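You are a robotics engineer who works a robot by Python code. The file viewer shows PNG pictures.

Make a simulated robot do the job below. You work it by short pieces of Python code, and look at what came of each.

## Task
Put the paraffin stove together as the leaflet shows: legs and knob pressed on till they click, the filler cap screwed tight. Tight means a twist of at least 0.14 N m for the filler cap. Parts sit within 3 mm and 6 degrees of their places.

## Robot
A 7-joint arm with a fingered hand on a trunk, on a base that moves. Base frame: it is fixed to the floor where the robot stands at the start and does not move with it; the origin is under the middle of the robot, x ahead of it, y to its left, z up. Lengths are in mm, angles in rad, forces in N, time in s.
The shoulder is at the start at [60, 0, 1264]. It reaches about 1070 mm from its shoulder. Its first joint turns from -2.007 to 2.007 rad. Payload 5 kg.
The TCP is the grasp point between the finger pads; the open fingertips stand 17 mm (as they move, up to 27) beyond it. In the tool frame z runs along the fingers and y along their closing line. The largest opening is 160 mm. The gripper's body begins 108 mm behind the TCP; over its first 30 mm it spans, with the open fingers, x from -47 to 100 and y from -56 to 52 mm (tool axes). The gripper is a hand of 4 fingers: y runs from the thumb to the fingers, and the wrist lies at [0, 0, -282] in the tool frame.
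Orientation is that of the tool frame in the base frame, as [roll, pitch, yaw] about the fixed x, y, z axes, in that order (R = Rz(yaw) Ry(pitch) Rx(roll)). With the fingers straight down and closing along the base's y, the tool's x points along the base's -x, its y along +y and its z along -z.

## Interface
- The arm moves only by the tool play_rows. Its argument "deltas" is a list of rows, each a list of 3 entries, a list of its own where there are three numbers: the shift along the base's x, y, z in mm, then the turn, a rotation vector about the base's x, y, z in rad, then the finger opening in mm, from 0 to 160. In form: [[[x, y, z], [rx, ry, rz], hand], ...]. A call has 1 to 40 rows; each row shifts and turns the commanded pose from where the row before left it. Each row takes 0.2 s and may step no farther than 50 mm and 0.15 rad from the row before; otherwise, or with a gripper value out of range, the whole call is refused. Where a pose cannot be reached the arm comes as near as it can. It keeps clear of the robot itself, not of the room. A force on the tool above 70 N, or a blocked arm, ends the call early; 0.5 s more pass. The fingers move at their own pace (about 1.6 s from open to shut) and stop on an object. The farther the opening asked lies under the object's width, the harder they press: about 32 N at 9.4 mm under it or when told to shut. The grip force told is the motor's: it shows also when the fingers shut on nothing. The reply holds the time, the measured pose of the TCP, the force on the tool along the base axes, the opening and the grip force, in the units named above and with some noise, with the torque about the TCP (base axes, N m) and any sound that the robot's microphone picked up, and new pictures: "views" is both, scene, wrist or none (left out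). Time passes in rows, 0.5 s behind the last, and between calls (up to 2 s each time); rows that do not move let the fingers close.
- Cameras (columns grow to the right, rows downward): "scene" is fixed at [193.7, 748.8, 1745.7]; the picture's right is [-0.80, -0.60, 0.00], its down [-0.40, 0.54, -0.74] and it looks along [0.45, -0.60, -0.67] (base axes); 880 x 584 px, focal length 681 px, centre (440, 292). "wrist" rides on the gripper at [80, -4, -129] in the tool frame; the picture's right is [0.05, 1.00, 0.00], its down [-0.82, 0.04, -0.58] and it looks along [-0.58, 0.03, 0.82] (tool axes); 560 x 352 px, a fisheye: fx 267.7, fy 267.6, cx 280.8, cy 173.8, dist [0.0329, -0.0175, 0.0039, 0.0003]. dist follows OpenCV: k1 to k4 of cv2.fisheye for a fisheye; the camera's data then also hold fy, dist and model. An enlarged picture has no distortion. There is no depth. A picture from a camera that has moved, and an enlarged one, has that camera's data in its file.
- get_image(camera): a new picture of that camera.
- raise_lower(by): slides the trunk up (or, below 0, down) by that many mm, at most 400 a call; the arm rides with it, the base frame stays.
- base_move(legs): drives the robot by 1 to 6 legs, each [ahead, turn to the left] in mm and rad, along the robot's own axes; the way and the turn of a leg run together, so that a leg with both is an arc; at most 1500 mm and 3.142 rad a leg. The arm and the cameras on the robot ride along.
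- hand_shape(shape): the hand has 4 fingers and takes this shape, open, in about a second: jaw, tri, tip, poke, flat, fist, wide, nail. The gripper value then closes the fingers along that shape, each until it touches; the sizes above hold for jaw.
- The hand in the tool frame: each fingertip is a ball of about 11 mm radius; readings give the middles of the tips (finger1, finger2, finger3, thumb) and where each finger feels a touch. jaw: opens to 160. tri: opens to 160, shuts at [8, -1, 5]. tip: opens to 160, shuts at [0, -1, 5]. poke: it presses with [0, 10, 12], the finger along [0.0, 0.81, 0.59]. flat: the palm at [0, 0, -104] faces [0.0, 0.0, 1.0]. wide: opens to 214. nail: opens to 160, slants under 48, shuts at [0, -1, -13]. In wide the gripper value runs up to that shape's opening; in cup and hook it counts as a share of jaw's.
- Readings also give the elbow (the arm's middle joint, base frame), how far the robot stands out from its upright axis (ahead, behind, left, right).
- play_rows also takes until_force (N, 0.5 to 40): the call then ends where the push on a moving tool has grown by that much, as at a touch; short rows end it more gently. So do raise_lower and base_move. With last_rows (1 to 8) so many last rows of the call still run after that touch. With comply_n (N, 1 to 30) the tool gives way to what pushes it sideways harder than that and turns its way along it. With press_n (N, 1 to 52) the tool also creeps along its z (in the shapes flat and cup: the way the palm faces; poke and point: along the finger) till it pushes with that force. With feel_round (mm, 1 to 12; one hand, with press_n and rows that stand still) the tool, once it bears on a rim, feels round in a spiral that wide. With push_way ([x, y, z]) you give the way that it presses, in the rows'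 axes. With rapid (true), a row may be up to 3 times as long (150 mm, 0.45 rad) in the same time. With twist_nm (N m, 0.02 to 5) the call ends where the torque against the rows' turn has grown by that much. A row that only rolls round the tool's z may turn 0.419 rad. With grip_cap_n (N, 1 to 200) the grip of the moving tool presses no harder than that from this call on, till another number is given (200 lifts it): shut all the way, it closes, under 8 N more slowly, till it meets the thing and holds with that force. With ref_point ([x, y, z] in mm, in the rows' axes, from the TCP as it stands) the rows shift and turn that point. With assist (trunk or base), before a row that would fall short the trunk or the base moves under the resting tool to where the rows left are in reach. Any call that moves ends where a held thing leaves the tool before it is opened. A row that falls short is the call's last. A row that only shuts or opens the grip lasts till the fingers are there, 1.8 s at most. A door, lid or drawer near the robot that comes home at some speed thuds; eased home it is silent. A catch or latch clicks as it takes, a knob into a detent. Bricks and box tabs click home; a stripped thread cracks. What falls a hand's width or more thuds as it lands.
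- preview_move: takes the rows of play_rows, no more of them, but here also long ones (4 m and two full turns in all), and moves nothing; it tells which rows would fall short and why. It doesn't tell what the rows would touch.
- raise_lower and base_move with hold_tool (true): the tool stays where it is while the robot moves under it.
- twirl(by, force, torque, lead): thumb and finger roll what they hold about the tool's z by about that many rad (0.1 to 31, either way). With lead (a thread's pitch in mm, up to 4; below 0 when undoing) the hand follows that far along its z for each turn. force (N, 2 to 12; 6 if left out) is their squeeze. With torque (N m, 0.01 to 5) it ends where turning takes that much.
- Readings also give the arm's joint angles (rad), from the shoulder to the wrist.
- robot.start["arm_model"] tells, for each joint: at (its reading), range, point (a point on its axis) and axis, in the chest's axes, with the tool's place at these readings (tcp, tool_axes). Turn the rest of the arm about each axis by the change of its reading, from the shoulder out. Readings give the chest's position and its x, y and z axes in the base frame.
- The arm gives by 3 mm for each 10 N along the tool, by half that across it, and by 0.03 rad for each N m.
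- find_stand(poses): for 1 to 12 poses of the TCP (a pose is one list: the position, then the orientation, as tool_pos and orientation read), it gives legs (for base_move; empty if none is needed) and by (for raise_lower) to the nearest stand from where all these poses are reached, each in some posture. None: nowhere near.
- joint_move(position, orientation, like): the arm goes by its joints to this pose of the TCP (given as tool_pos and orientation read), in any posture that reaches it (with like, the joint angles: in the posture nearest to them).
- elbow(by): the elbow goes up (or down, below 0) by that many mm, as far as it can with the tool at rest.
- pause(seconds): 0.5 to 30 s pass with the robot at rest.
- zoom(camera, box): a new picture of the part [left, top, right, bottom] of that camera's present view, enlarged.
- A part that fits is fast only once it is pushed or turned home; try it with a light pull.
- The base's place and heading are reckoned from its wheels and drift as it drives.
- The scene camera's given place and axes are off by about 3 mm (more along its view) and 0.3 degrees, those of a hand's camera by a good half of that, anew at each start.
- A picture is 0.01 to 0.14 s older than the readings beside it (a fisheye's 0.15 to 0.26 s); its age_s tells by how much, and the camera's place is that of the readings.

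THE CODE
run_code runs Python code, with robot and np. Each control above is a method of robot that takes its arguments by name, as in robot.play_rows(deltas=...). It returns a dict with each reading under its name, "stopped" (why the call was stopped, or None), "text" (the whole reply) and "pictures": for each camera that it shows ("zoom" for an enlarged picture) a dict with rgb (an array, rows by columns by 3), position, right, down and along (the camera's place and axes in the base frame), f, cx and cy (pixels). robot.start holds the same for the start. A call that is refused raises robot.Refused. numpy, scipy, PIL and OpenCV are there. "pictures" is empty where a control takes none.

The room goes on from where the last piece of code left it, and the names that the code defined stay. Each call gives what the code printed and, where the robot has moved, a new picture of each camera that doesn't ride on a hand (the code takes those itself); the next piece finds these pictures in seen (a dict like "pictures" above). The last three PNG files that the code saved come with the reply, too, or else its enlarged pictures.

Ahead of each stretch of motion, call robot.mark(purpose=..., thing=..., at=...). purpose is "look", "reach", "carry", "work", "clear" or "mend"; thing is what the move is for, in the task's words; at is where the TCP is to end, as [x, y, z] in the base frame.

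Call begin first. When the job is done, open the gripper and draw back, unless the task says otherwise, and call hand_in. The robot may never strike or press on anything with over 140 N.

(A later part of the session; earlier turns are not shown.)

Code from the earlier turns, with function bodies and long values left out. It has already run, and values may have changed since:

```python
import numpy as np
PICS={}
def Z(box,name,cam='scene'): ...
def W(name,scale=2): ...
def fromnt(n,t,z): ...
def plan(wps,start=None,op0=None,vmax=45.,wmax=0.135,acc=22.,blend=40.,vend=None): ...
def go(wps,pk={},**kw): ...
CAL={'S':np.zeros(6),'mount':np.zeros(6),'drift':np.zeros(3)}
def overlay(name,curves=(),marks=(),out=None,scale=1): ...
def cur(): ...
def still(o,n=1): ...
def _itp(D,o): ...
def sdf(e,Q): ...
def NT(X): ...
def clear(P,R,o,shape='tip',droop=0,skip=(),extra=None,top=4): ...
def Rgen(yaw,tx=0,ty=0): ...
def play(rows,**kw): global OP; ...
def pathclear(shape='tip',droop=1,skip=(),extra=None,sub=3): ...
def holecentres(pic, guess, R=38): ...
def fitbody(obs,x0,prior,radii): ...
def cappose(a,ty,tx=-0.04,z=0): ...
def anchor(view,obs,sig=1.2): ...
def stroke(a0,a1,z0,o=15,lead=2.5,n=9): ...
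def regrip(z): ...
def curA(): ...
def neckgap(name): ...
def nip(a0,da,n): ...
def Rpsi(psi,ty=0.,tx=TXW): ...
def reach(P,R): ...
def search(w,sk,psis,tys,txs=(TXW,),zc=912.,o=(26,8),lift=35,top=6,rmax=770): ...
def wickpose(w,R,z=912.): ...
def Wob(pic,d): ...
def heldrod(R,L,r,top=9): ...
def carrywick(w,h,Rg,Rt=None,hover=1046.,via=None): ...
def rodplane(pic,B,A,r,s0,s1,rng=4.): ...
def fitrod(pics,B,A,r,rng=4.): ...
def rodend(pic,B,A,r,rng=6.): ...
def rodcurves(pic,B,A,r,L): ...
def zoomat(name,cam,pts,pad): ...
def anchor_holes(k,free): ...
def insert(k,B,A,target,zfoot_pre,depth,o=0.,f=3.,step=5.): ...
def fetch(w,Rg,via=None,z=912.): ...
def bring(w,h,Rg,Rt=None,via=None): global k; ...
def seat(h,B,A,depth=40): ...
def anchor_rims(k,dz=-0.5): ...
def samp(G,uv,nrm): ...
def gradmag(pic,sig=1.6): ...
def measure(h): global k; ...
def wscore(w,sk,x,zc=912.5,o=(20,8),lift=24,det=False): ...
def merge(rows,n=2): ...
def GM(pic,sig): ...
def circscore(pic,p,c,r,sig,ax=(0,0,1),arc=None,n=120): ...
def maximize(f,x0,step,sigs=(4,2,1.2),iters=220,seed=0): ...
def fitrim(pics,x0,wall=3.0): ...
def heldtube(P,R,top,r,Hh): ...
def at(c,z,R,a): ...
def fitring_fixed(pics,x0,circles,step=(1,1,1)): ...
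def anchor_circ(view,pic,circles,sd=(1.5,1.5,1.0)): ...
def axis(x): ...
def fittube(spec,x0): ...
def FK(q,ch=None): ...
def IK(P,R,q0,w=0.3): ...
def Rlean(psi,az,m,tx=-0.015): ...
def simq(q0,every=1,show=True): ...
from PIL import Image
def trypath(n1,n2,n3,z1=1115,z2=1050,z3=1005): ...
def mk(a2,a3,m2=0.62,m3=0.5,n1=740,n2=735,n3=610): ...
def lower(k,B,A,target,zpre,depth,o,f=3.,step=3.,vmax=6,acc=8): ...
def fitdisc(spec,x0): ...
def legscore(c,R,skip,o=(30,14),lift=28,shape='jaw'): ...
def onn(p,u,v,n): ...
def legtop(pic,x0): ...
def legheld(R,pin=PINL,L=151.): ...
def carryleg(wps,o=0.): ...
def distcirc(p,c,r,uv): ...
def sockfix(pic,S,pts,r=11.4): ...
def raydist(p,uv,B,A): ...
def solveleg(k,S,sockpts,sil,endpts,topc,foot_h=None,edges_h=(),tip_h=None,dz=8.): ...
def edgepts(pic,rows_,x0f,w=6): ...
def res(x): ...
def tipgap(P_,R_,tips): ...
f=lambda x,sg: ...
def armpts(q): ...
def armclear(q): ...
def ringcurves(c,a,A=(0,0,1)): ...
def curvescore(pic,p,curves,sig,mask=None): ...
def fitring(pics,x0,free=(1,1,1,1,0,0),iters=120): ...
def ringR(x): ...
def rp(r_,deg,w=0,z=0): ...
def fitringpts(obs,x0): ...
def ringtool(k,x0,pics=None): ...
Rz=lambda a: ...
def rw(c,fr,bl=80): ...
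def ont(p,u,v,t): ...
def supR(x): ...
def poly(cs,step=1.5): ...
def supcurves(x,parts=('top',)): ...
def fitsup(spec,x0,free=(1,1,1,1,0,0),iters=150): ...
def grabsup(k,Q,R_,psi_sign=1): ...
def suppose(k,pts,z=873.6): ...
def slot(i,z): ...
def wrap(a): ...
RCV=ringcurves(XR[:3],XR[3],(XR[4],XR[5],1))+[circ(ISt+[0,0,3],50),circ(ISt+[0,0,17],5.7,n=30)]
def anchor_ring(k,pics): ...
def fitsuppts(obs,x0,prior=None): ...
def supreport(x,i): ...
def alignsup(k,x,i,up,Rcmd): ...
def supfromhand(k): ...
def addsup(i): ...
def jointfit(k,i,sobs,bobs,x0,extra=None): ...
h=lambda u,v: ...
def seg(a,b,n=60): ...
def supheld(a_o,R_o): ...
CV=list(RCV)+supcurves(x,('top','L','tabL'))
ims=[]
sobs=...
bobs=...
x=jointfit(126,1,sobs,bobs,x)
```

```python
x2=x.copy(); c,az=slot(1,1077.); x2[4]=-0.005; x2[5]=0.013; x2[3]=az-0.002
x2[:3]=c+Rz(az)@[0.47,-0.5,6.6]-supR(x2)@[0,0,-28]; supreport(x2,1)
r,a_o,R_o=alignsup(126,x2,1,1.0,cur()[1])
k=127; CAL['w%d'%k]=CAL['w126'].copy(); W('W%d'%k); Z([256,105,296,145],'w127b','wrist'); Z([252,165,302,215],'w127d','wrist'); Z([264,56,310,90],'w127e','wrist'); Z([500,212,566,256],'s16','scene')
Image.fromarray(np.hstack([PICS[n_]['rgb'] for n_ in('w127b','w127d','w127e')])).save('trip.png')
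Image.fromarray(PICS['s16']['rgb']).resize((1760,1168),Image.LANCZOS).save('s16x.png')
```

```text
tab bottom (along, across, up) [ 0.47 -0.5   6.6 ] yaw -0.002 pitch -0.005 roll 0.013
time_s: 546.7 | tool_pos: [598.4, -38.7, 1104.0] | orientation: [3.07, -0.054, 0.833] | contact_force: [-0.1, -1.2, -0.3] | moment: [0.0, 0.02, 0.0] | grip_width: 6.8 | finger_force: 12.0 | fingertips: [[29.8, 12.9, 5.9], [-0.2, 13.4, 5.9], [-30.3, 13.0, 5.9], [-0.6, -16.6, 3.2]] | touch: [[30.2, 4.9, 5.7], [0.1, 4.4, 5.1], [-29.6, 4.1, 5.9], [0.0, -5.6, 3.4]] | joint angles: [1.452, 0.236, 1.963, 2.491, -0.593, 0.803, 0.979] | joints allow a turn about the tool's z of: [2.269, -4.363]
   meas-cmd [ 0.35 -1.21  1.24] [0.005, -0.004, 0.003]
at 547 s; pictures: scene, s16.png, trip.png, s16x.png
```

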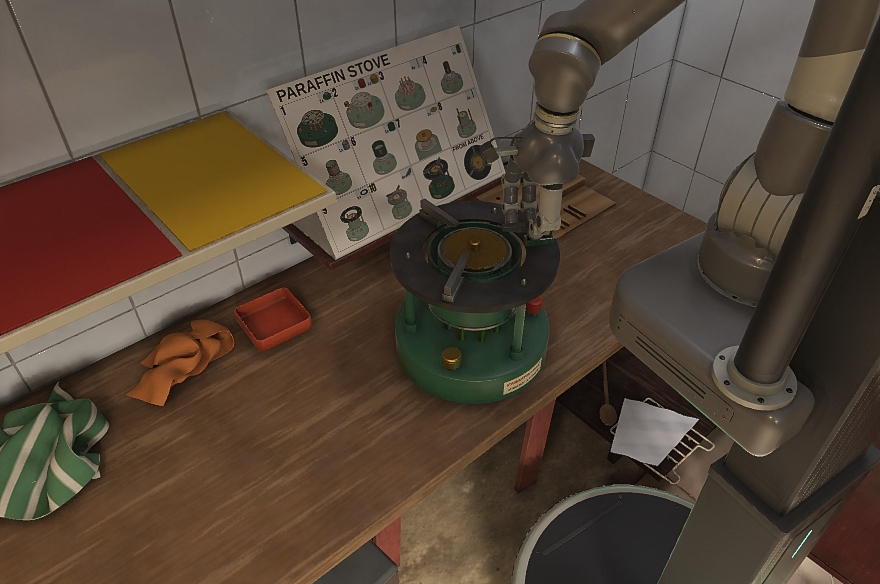

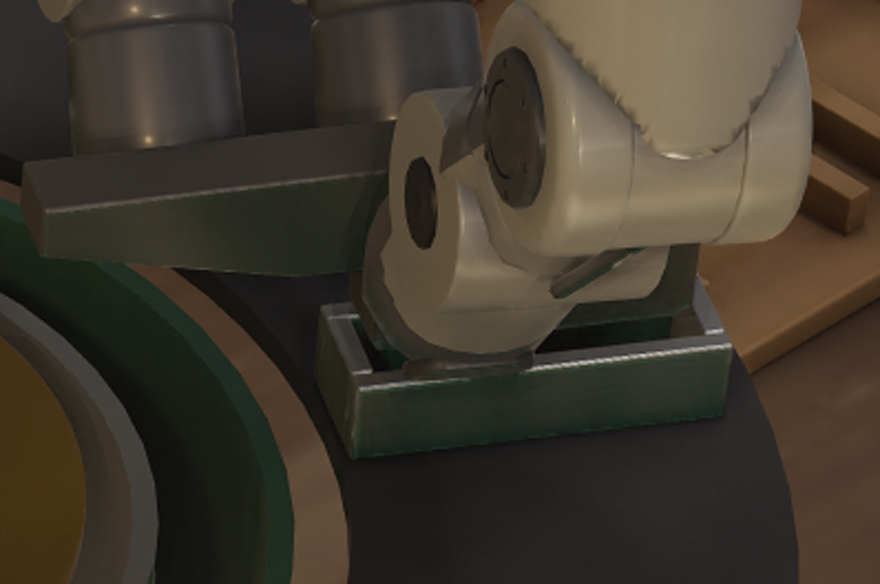

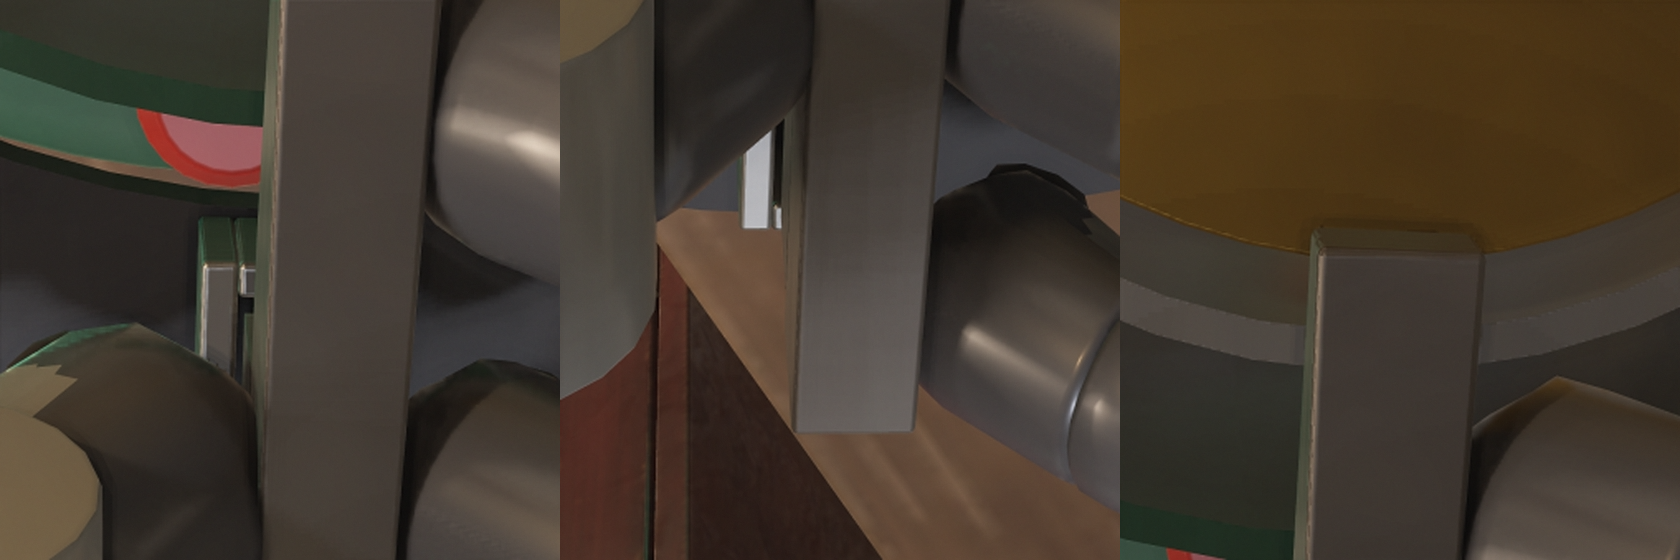

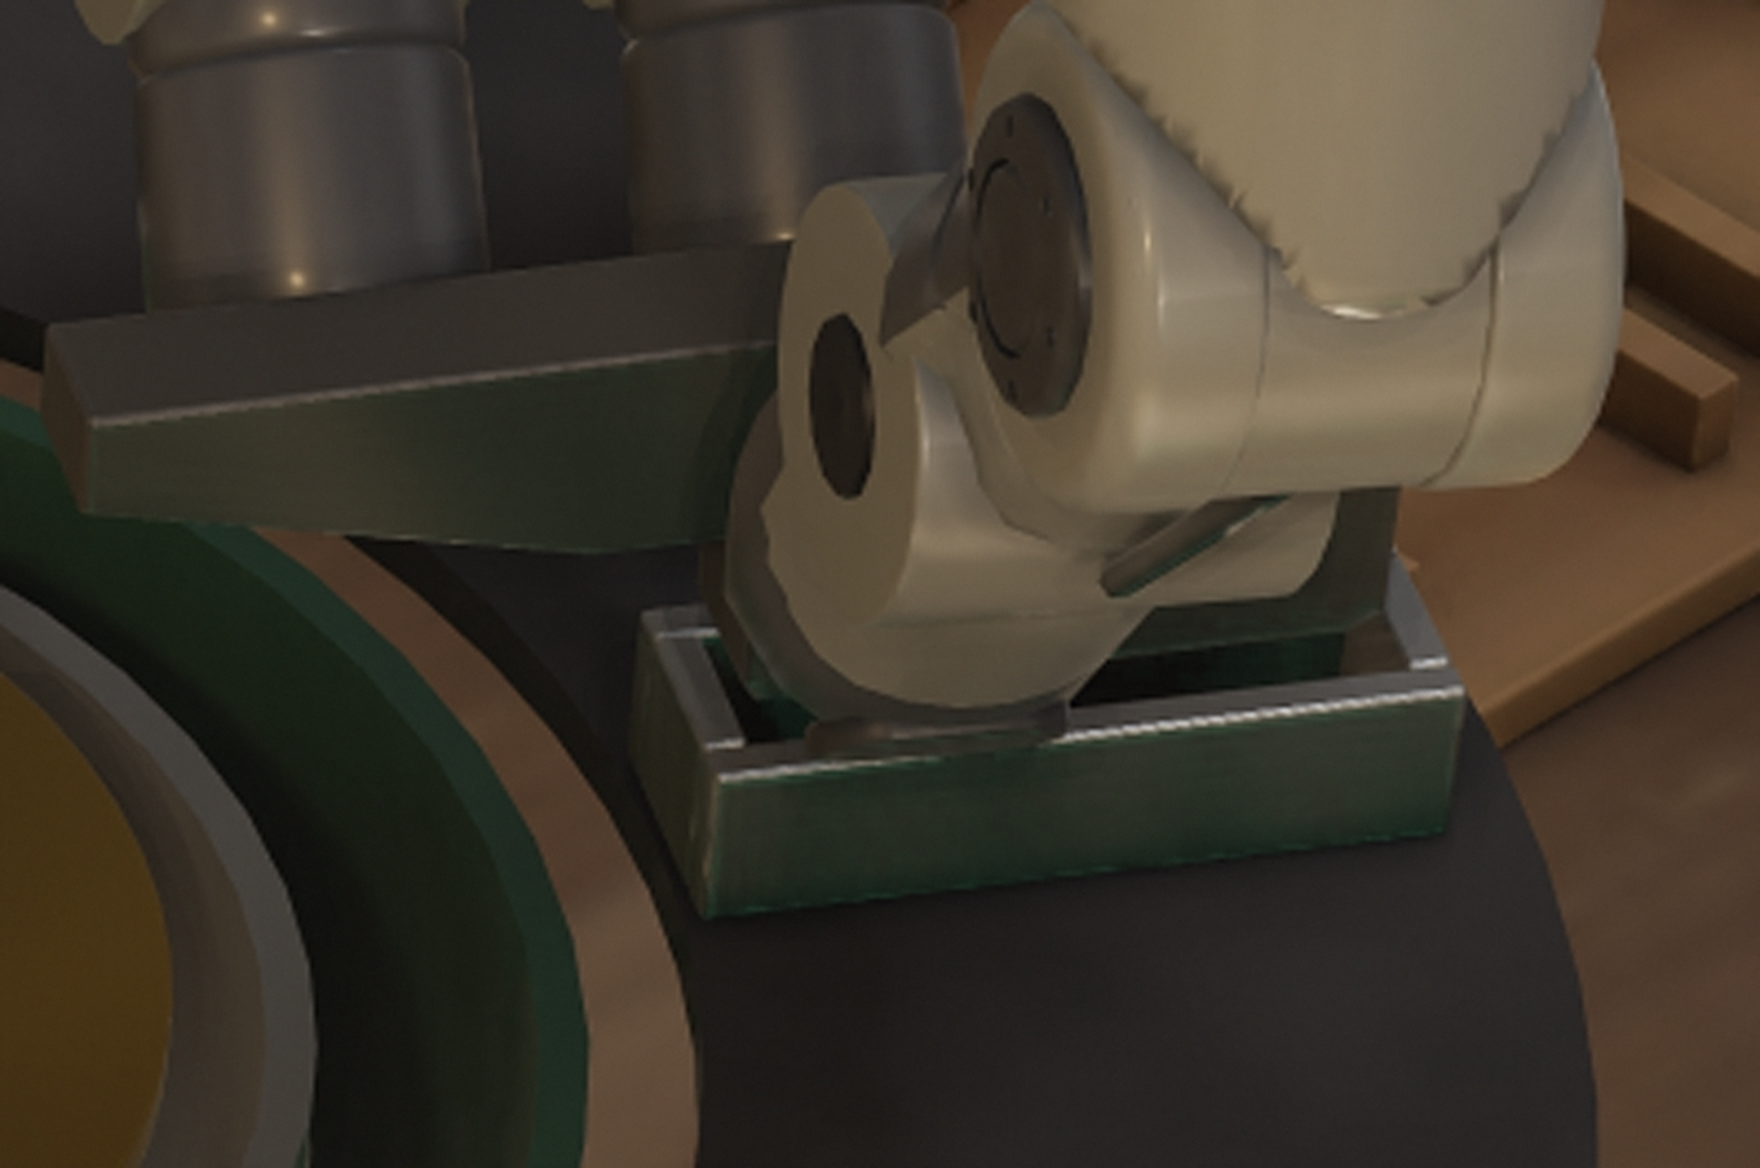

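```python
sobs=[('w127e',(195,255),(62,5,0),2),('w127e',(363,257),(62,-5,0),2),('w127e',(189,229),(62,5,-7),3),('w127e',(349,234),(62,-5,-7),3),('w127d',(234,432),(-24,5,0),2),('w127d',(357,432),(-24,-5,0),2),('w127b',(244,313),(20,5,-25.8),3),
 ('s16',h(89,422),(62,5,0),1.5),('s16',h(47,326),(62,-5,0),1.5),('s16',h(87,512),(62,5,-7),2.5),('s16',h(1386,610),(-20,5,-25.8),3)]
bobs=[('w127d',(181,229),(-23.5,8.4,0),2),('w127d',(212,207),(-20.5,5.4,0),2),('w127b',(199,263),(23.5,8.4,0),2),('w127b',(198,217),(23.5,8.4,-10),3),('w127b',(238,298),(20.5,5.4,0),2),
 ('s16',h(718,783),(23.5,8.4,0),1.5),('s16',h(1467,694),(-23.5,8.4,0),1.5),('s16',h(642,610),(23.5,-8.4,0),1.5),('s16',h(706,919),(23.5,8.4,-10),2.5),('s16',h(1447,833),(-23.5,8.4,-10),2.5)]
x=jointfit(127,1,sobs,bobs,supfromhand(127))
```

```text
[-0.2 -1.7  0.5  0.5 -0.5  0.3  0.1  0.7  0.   0.7  0.3 -0.1 -0.1 -0.5  0.8  0.1  0.6 -0.9 -0.5  1.2 -0.4  0.7 -0.7  0.6  0.5 -1.8  0.6  0.3 -0.2
  0.9 -0.9  0.7 -0.7 -0.6  0.4 -0.  -0.3  1.4 -0.7 -1.4  0.6 -1.7 -0.9  1.9  1.  -0.3  0.   0.2]
cal [ 1.46  1.38  0.71 -0.01  0.01  0.07]
tab bottom (along, across, up) [ 1.14 -0.14  1.7 ] yaw 0.006 pitch -0.001 roll 0.005
at 547 s; pictures: none, as the robot has not moved
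```

```python
c,az=slot(1,1077.); P,R=cur()
robot.mark(purpose='work',thing='third pan support, pressed into its slot',at=[float(P[0]),float(P[1]),float(P[2]-12)])
d=Rz(az)@[-1.0,0.05,0]
rows=[[list(d+[0,0,-1.0]),[0,0,0],0]]+[[[0,0,-1.9],[0,0,0],0]]*6
r=play(rows,until_force=3)
Z([500,212,566,256],'s17','scene'); W('W128'); Z([256,105,296,145],'w128b','wrist');
```

```text
time_s: 548.4 | tool_pos: [597.3, -39.9, 1090.9] | orientation: [3.07, -0.052, 0.835] | contact_force: [1.2, -0.4, 0.5] | moment: [-0.11, 0.05, 0.0] | grip_width: 6.8 | finger_force: 12.1 | fingertips: [[29.8, 12.9, 5.9], [-0.2, 13.4, 5.9], [-29.9, 11.4, 6.3], [-0.6, -16.6, 3.2]] | touch: [[30.0, 5.1, 5.9], [0.2, 4.3, 4.4], [-30.3, 4.2, 8.2], [-0.1, -6.4, 3.2]] | joint angles: [1.395, 0.195, 1.887, 2.506, -0.543, 0.74, 0.96] | joints allow a turn about the tool's z of: [2.269, -4.363]
   meas-cmd [-0.03 -1.71  0.54] [0.004, -0.002, 0.005]
at 548 s; pictures: scene, s17.png, W128.png, w128b.png
```

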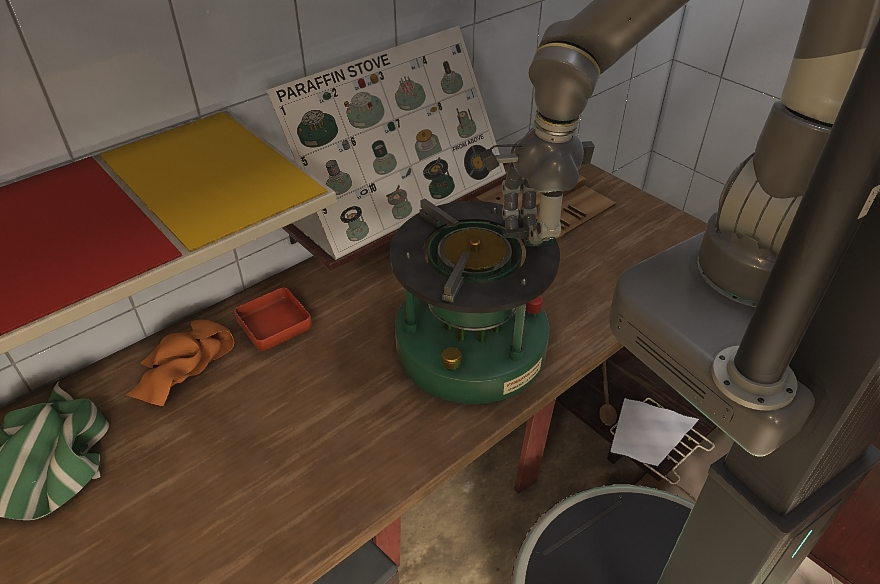

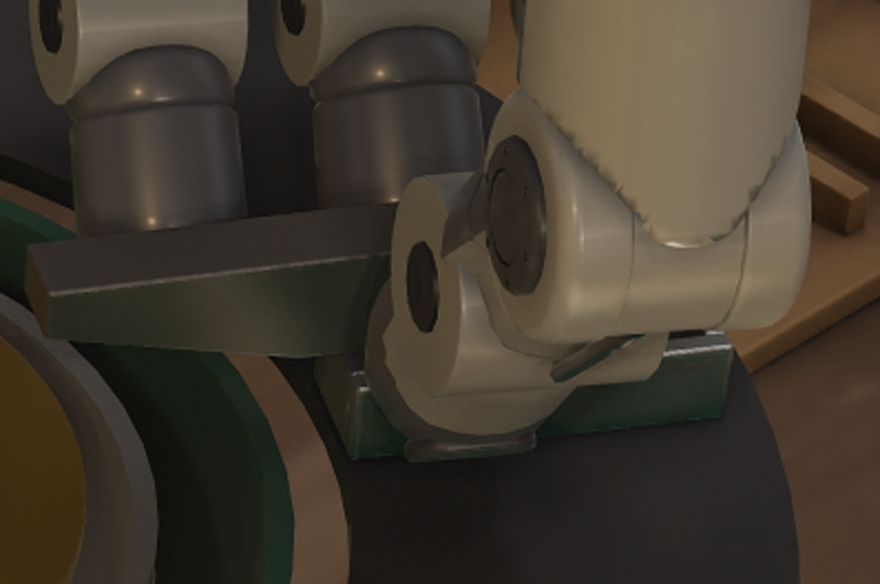

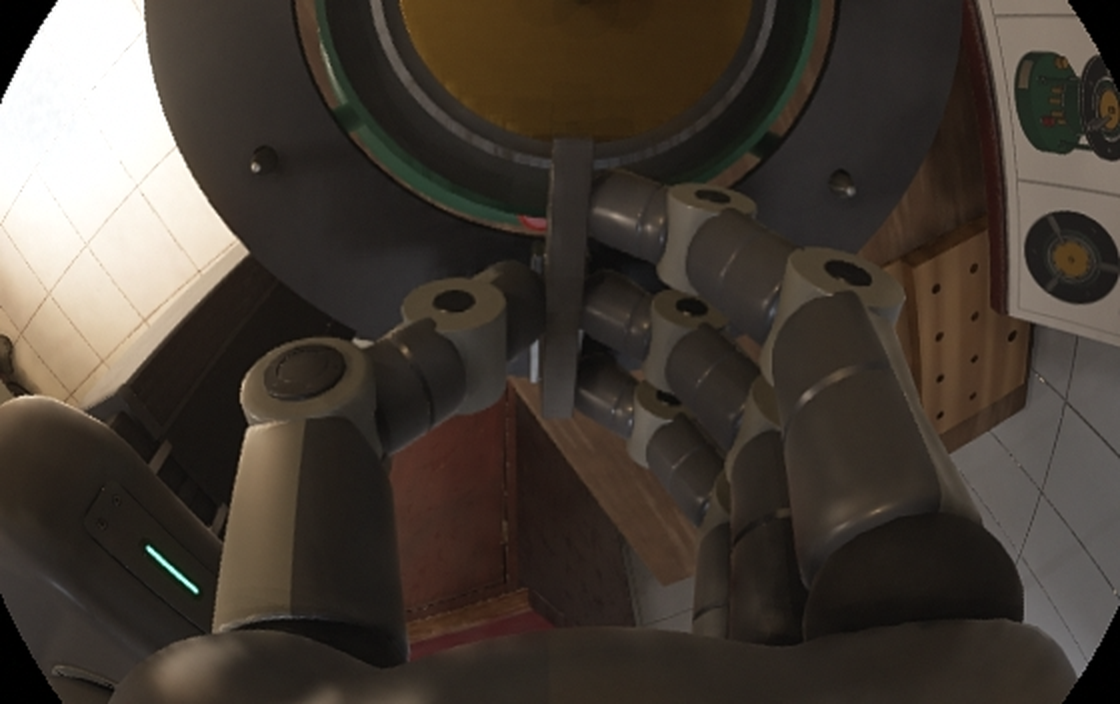

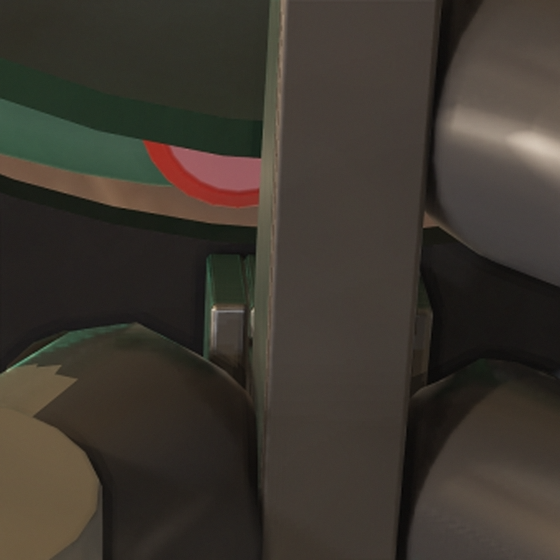

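```python
c,az=slot(1,1095.)
x=fitsuppts([('s17',(48,295),(62,5,0),1),('s17',(27,246),(62,-5,0),1),('s17',(47,337),(62,5,-7),2)],np.r_[c,az,0,0],prior=lambda x:np.r_[(x[:2]-c[:2])/.3,wrap(x[3]-az)/.005,x[4:]/.003]); supreport(x,1)
addsup(1)
P,R=cur(); Pe=fromnt(635,-30,1230)
wps=[(P+[0,0,60],R,24,25),(Pe,R,70)]
rows=plan(wps,op0=24,acc=12); print(pathclear('jaw',0),[round(reach(*p_[:2])) for p_ in plan.poses])
if abs(x[2]-1095)<1.3:
    robot.mark(purpose='clear',thing='third pan support and the finished stove',at=[float(v) for v in Pe])
    r=play(still(24,1)); r=go(wps,pk=dict(acc=12))
    Z([375,180,575,420],'f1','scene'); Z([385,190,565,315],'f2','scene'); W('W129')
```

```text
[ 0.1 -0.1  0.5 -1.1 -1.1  2.4  0.1  0.   0.2  0.1  0.1]
tab bottom (along, across, up) [  0.02  -0.01 -10.81] yaw 0.001 pitch 0.000 roll 0.000
[(4.0, 1, 'S1_3', 'thtip'), (4.3, 1, 'S1_6', 'f1tip'), (4.7, 1, 'S1_0', 'f3tip'), (6.3, 2, 'S1_4', 'thtip'), (36.7, 4, 'S1_2', 'thtip')] [318, 320, 326, 337, 352, 369, 387, 401, 410, 413]
time_s: 549.5 | tool_pos: [597.2, -39.9, 1090.9] | orientation: [3.071, -0.053, 0.835] | contact_force: [0.2, 0.2, -0.8] | mean force: [0.02, -0.13, 0.1] | moment: [0.0, -0.03, -0.02] | grip_width: 23.8 | finger_force: 0.1 | fingertips: [[29.6, 21.9, 5.8], [-0.4, 22.1, 5.5], [-31.0, 21.4, 6.0], [-0.2, -23.8, 3.6]] | joint angles: [1.396, 0.195, 1.888, 2.506, -0.545, 0.74, 0.962] | joints allow a turn about the tool's z of: [2.269, -4.363]
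   meas-cmd [-0.13 -1.71  0.54] [0.005, -0.002, 0.005]
time_s: 551.8 | tool_pos: [613.9, -171.1, 1230.2] | orientation: [3.069, -0.048, 0.834] | contact_force: [0.0, 0.2, 0.1] | moment: [-0.04, -0.02, 0.03] | grip_width: 69.3 | finger_force: 0.0 | fingertips: [[29.6, 44.9, 6.8], [0.4, 44.8, 5.6], [-29.9, 44.1, 6.2], [-0.2, -46.9, 4.2]] | joint angles: [1.709, 0.585, 2.077, 2.227, -0.969, 1.408, 0.616] | joints allow a turn about the tool's z of: [2.443, -3.665]
   meas-cmd [ 0.9  -2.76  0.2 ] [0.0, -0.0, 0.004]
at 552 s; pictures: scene, f1.png, f2.png, W129.png
```

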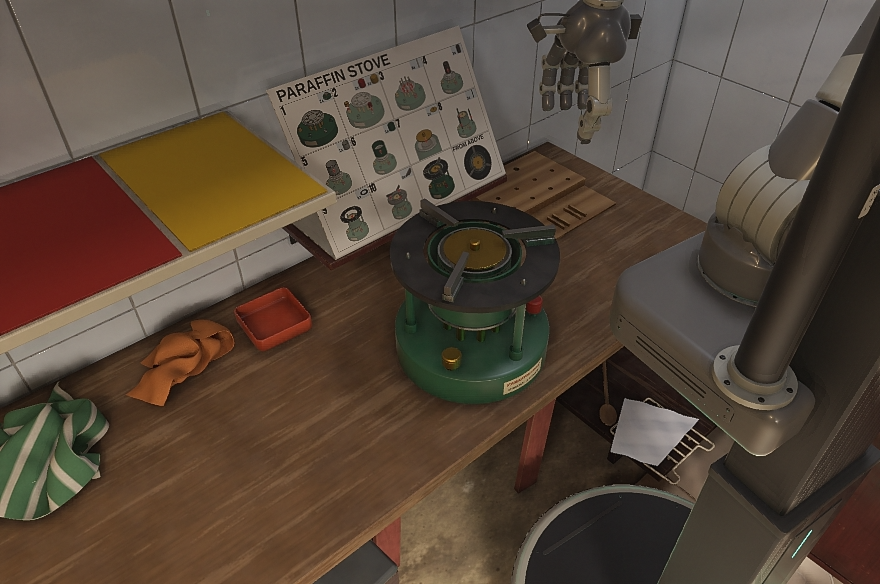

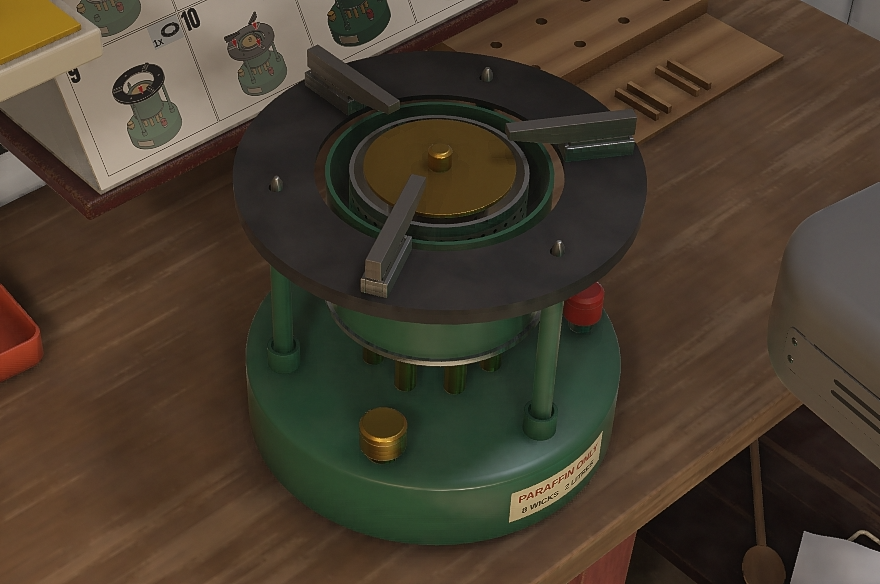

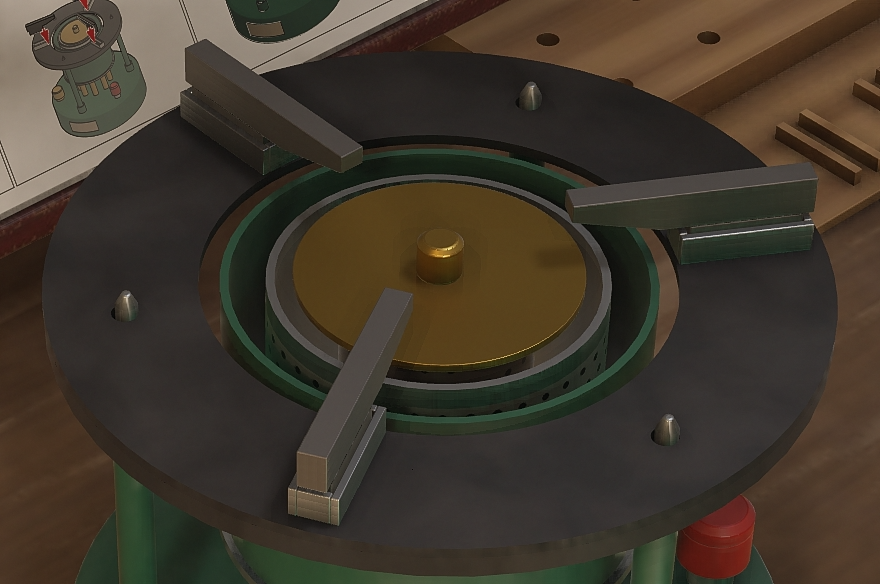

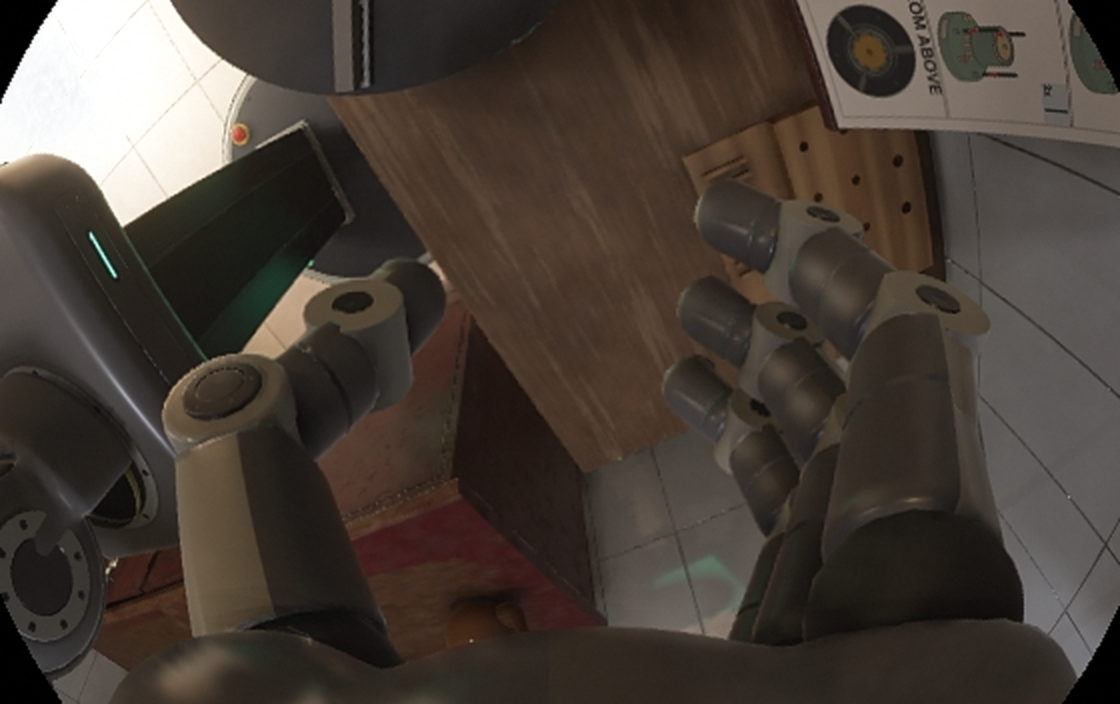

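```python
CV=list(RCV)
for i in range(3):
    c,az=slot(i,1095.); CV+=supcurves(np.r_[c,az,0,0],('top',))
overlay('f2',CV,scale=2)
r_=robot.get_image(camera='scene'); now=r_['pictures']['scene']['rgb']
Image.fromarray(np.vstack([PICS['S0']['rgb'],now])).save('cmp.png')
Z([262,24,512,264],'leaf','scene');
```

```text
at 552 s; pictures: f2_o.png, cmp.png, leaf.png
```

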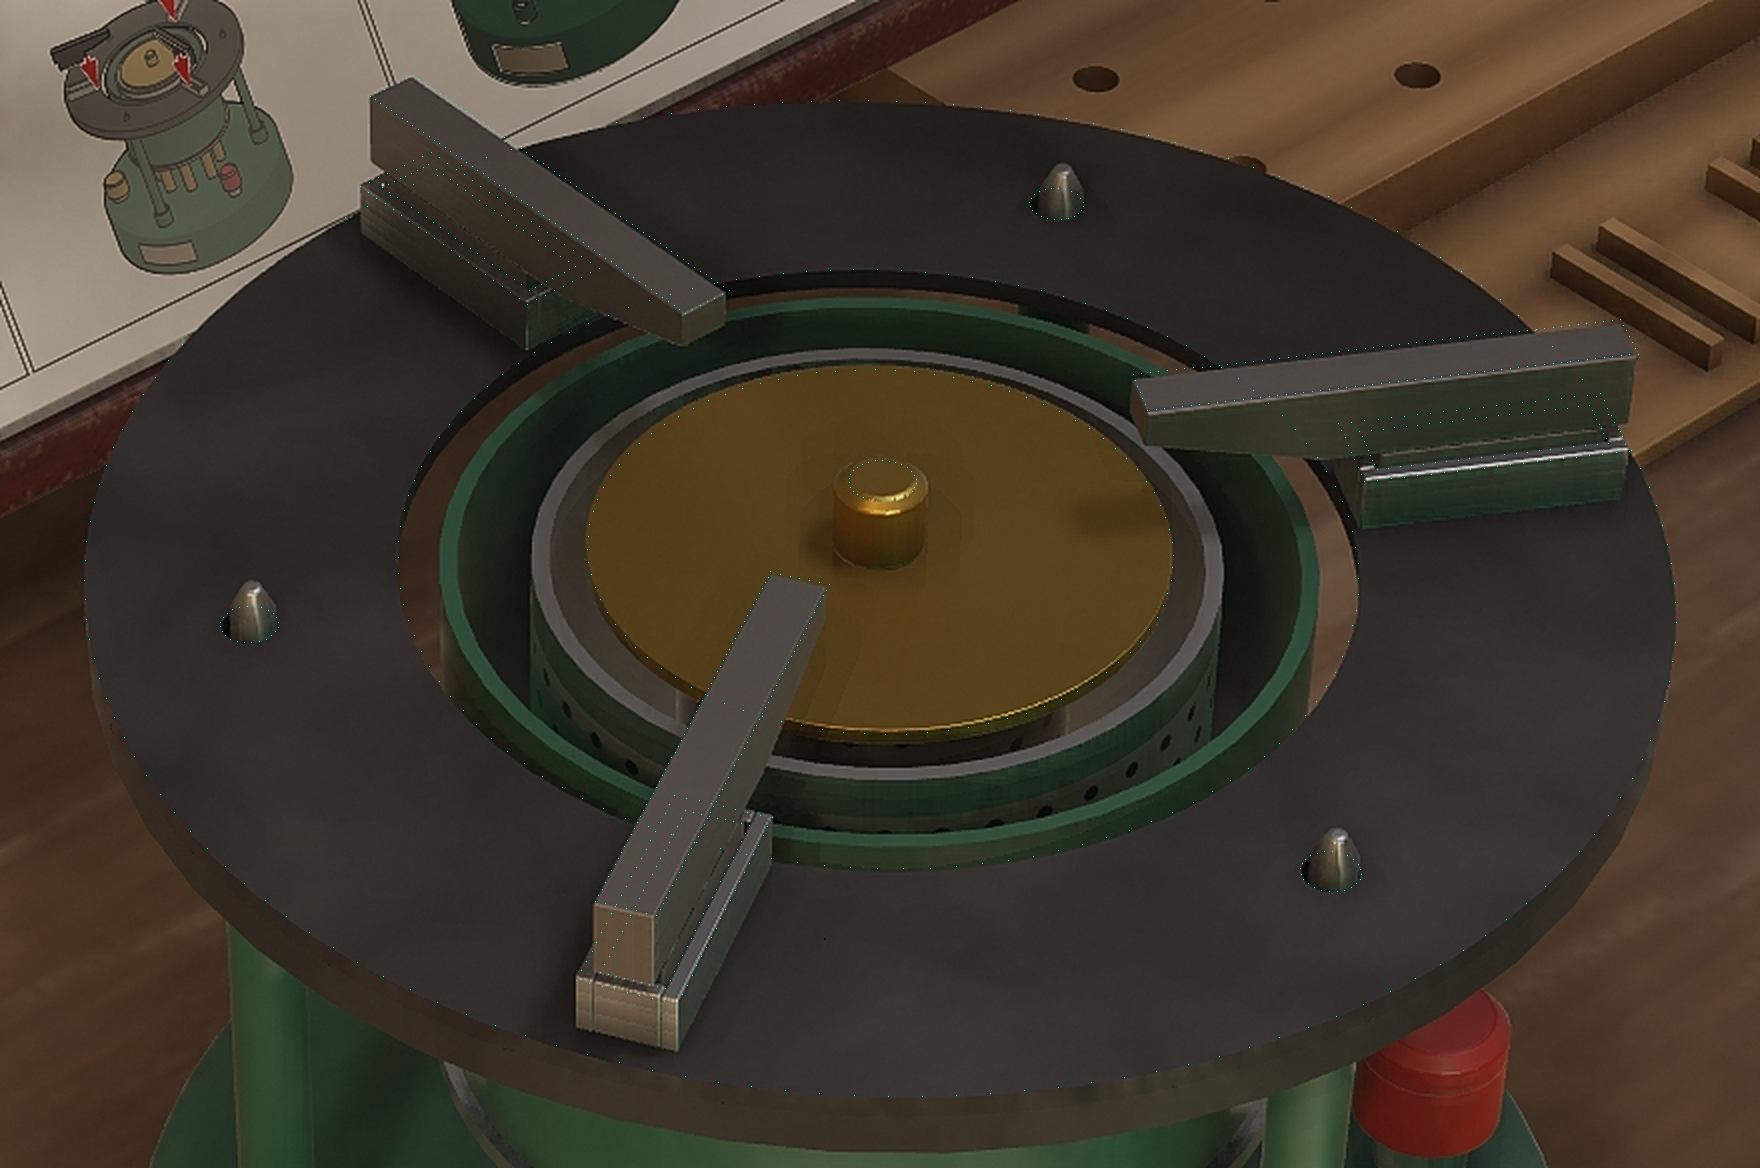

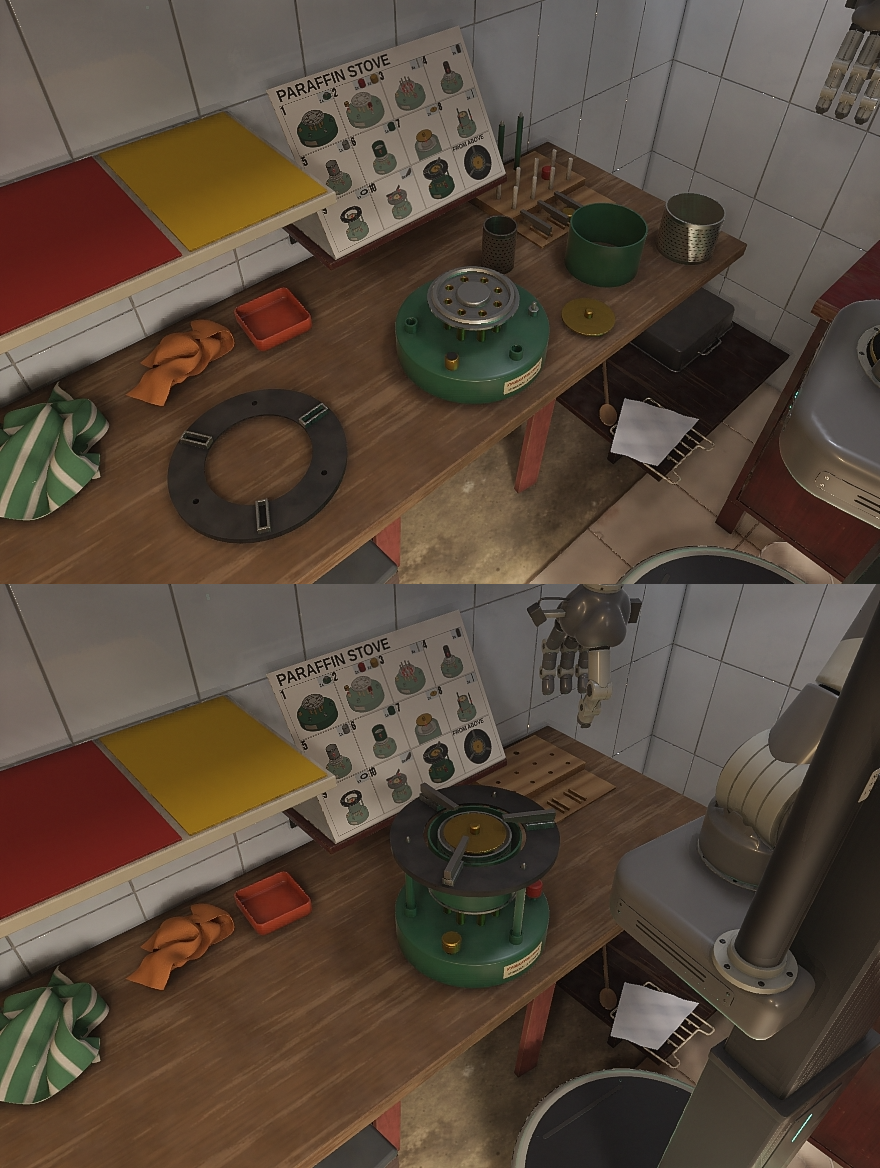

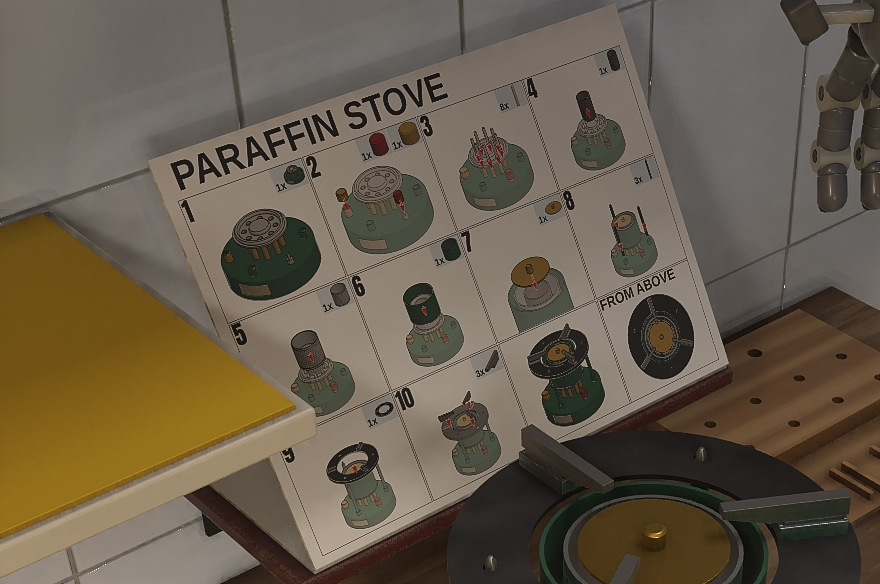

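Request:
hand_in()

```text
Handed in.
```

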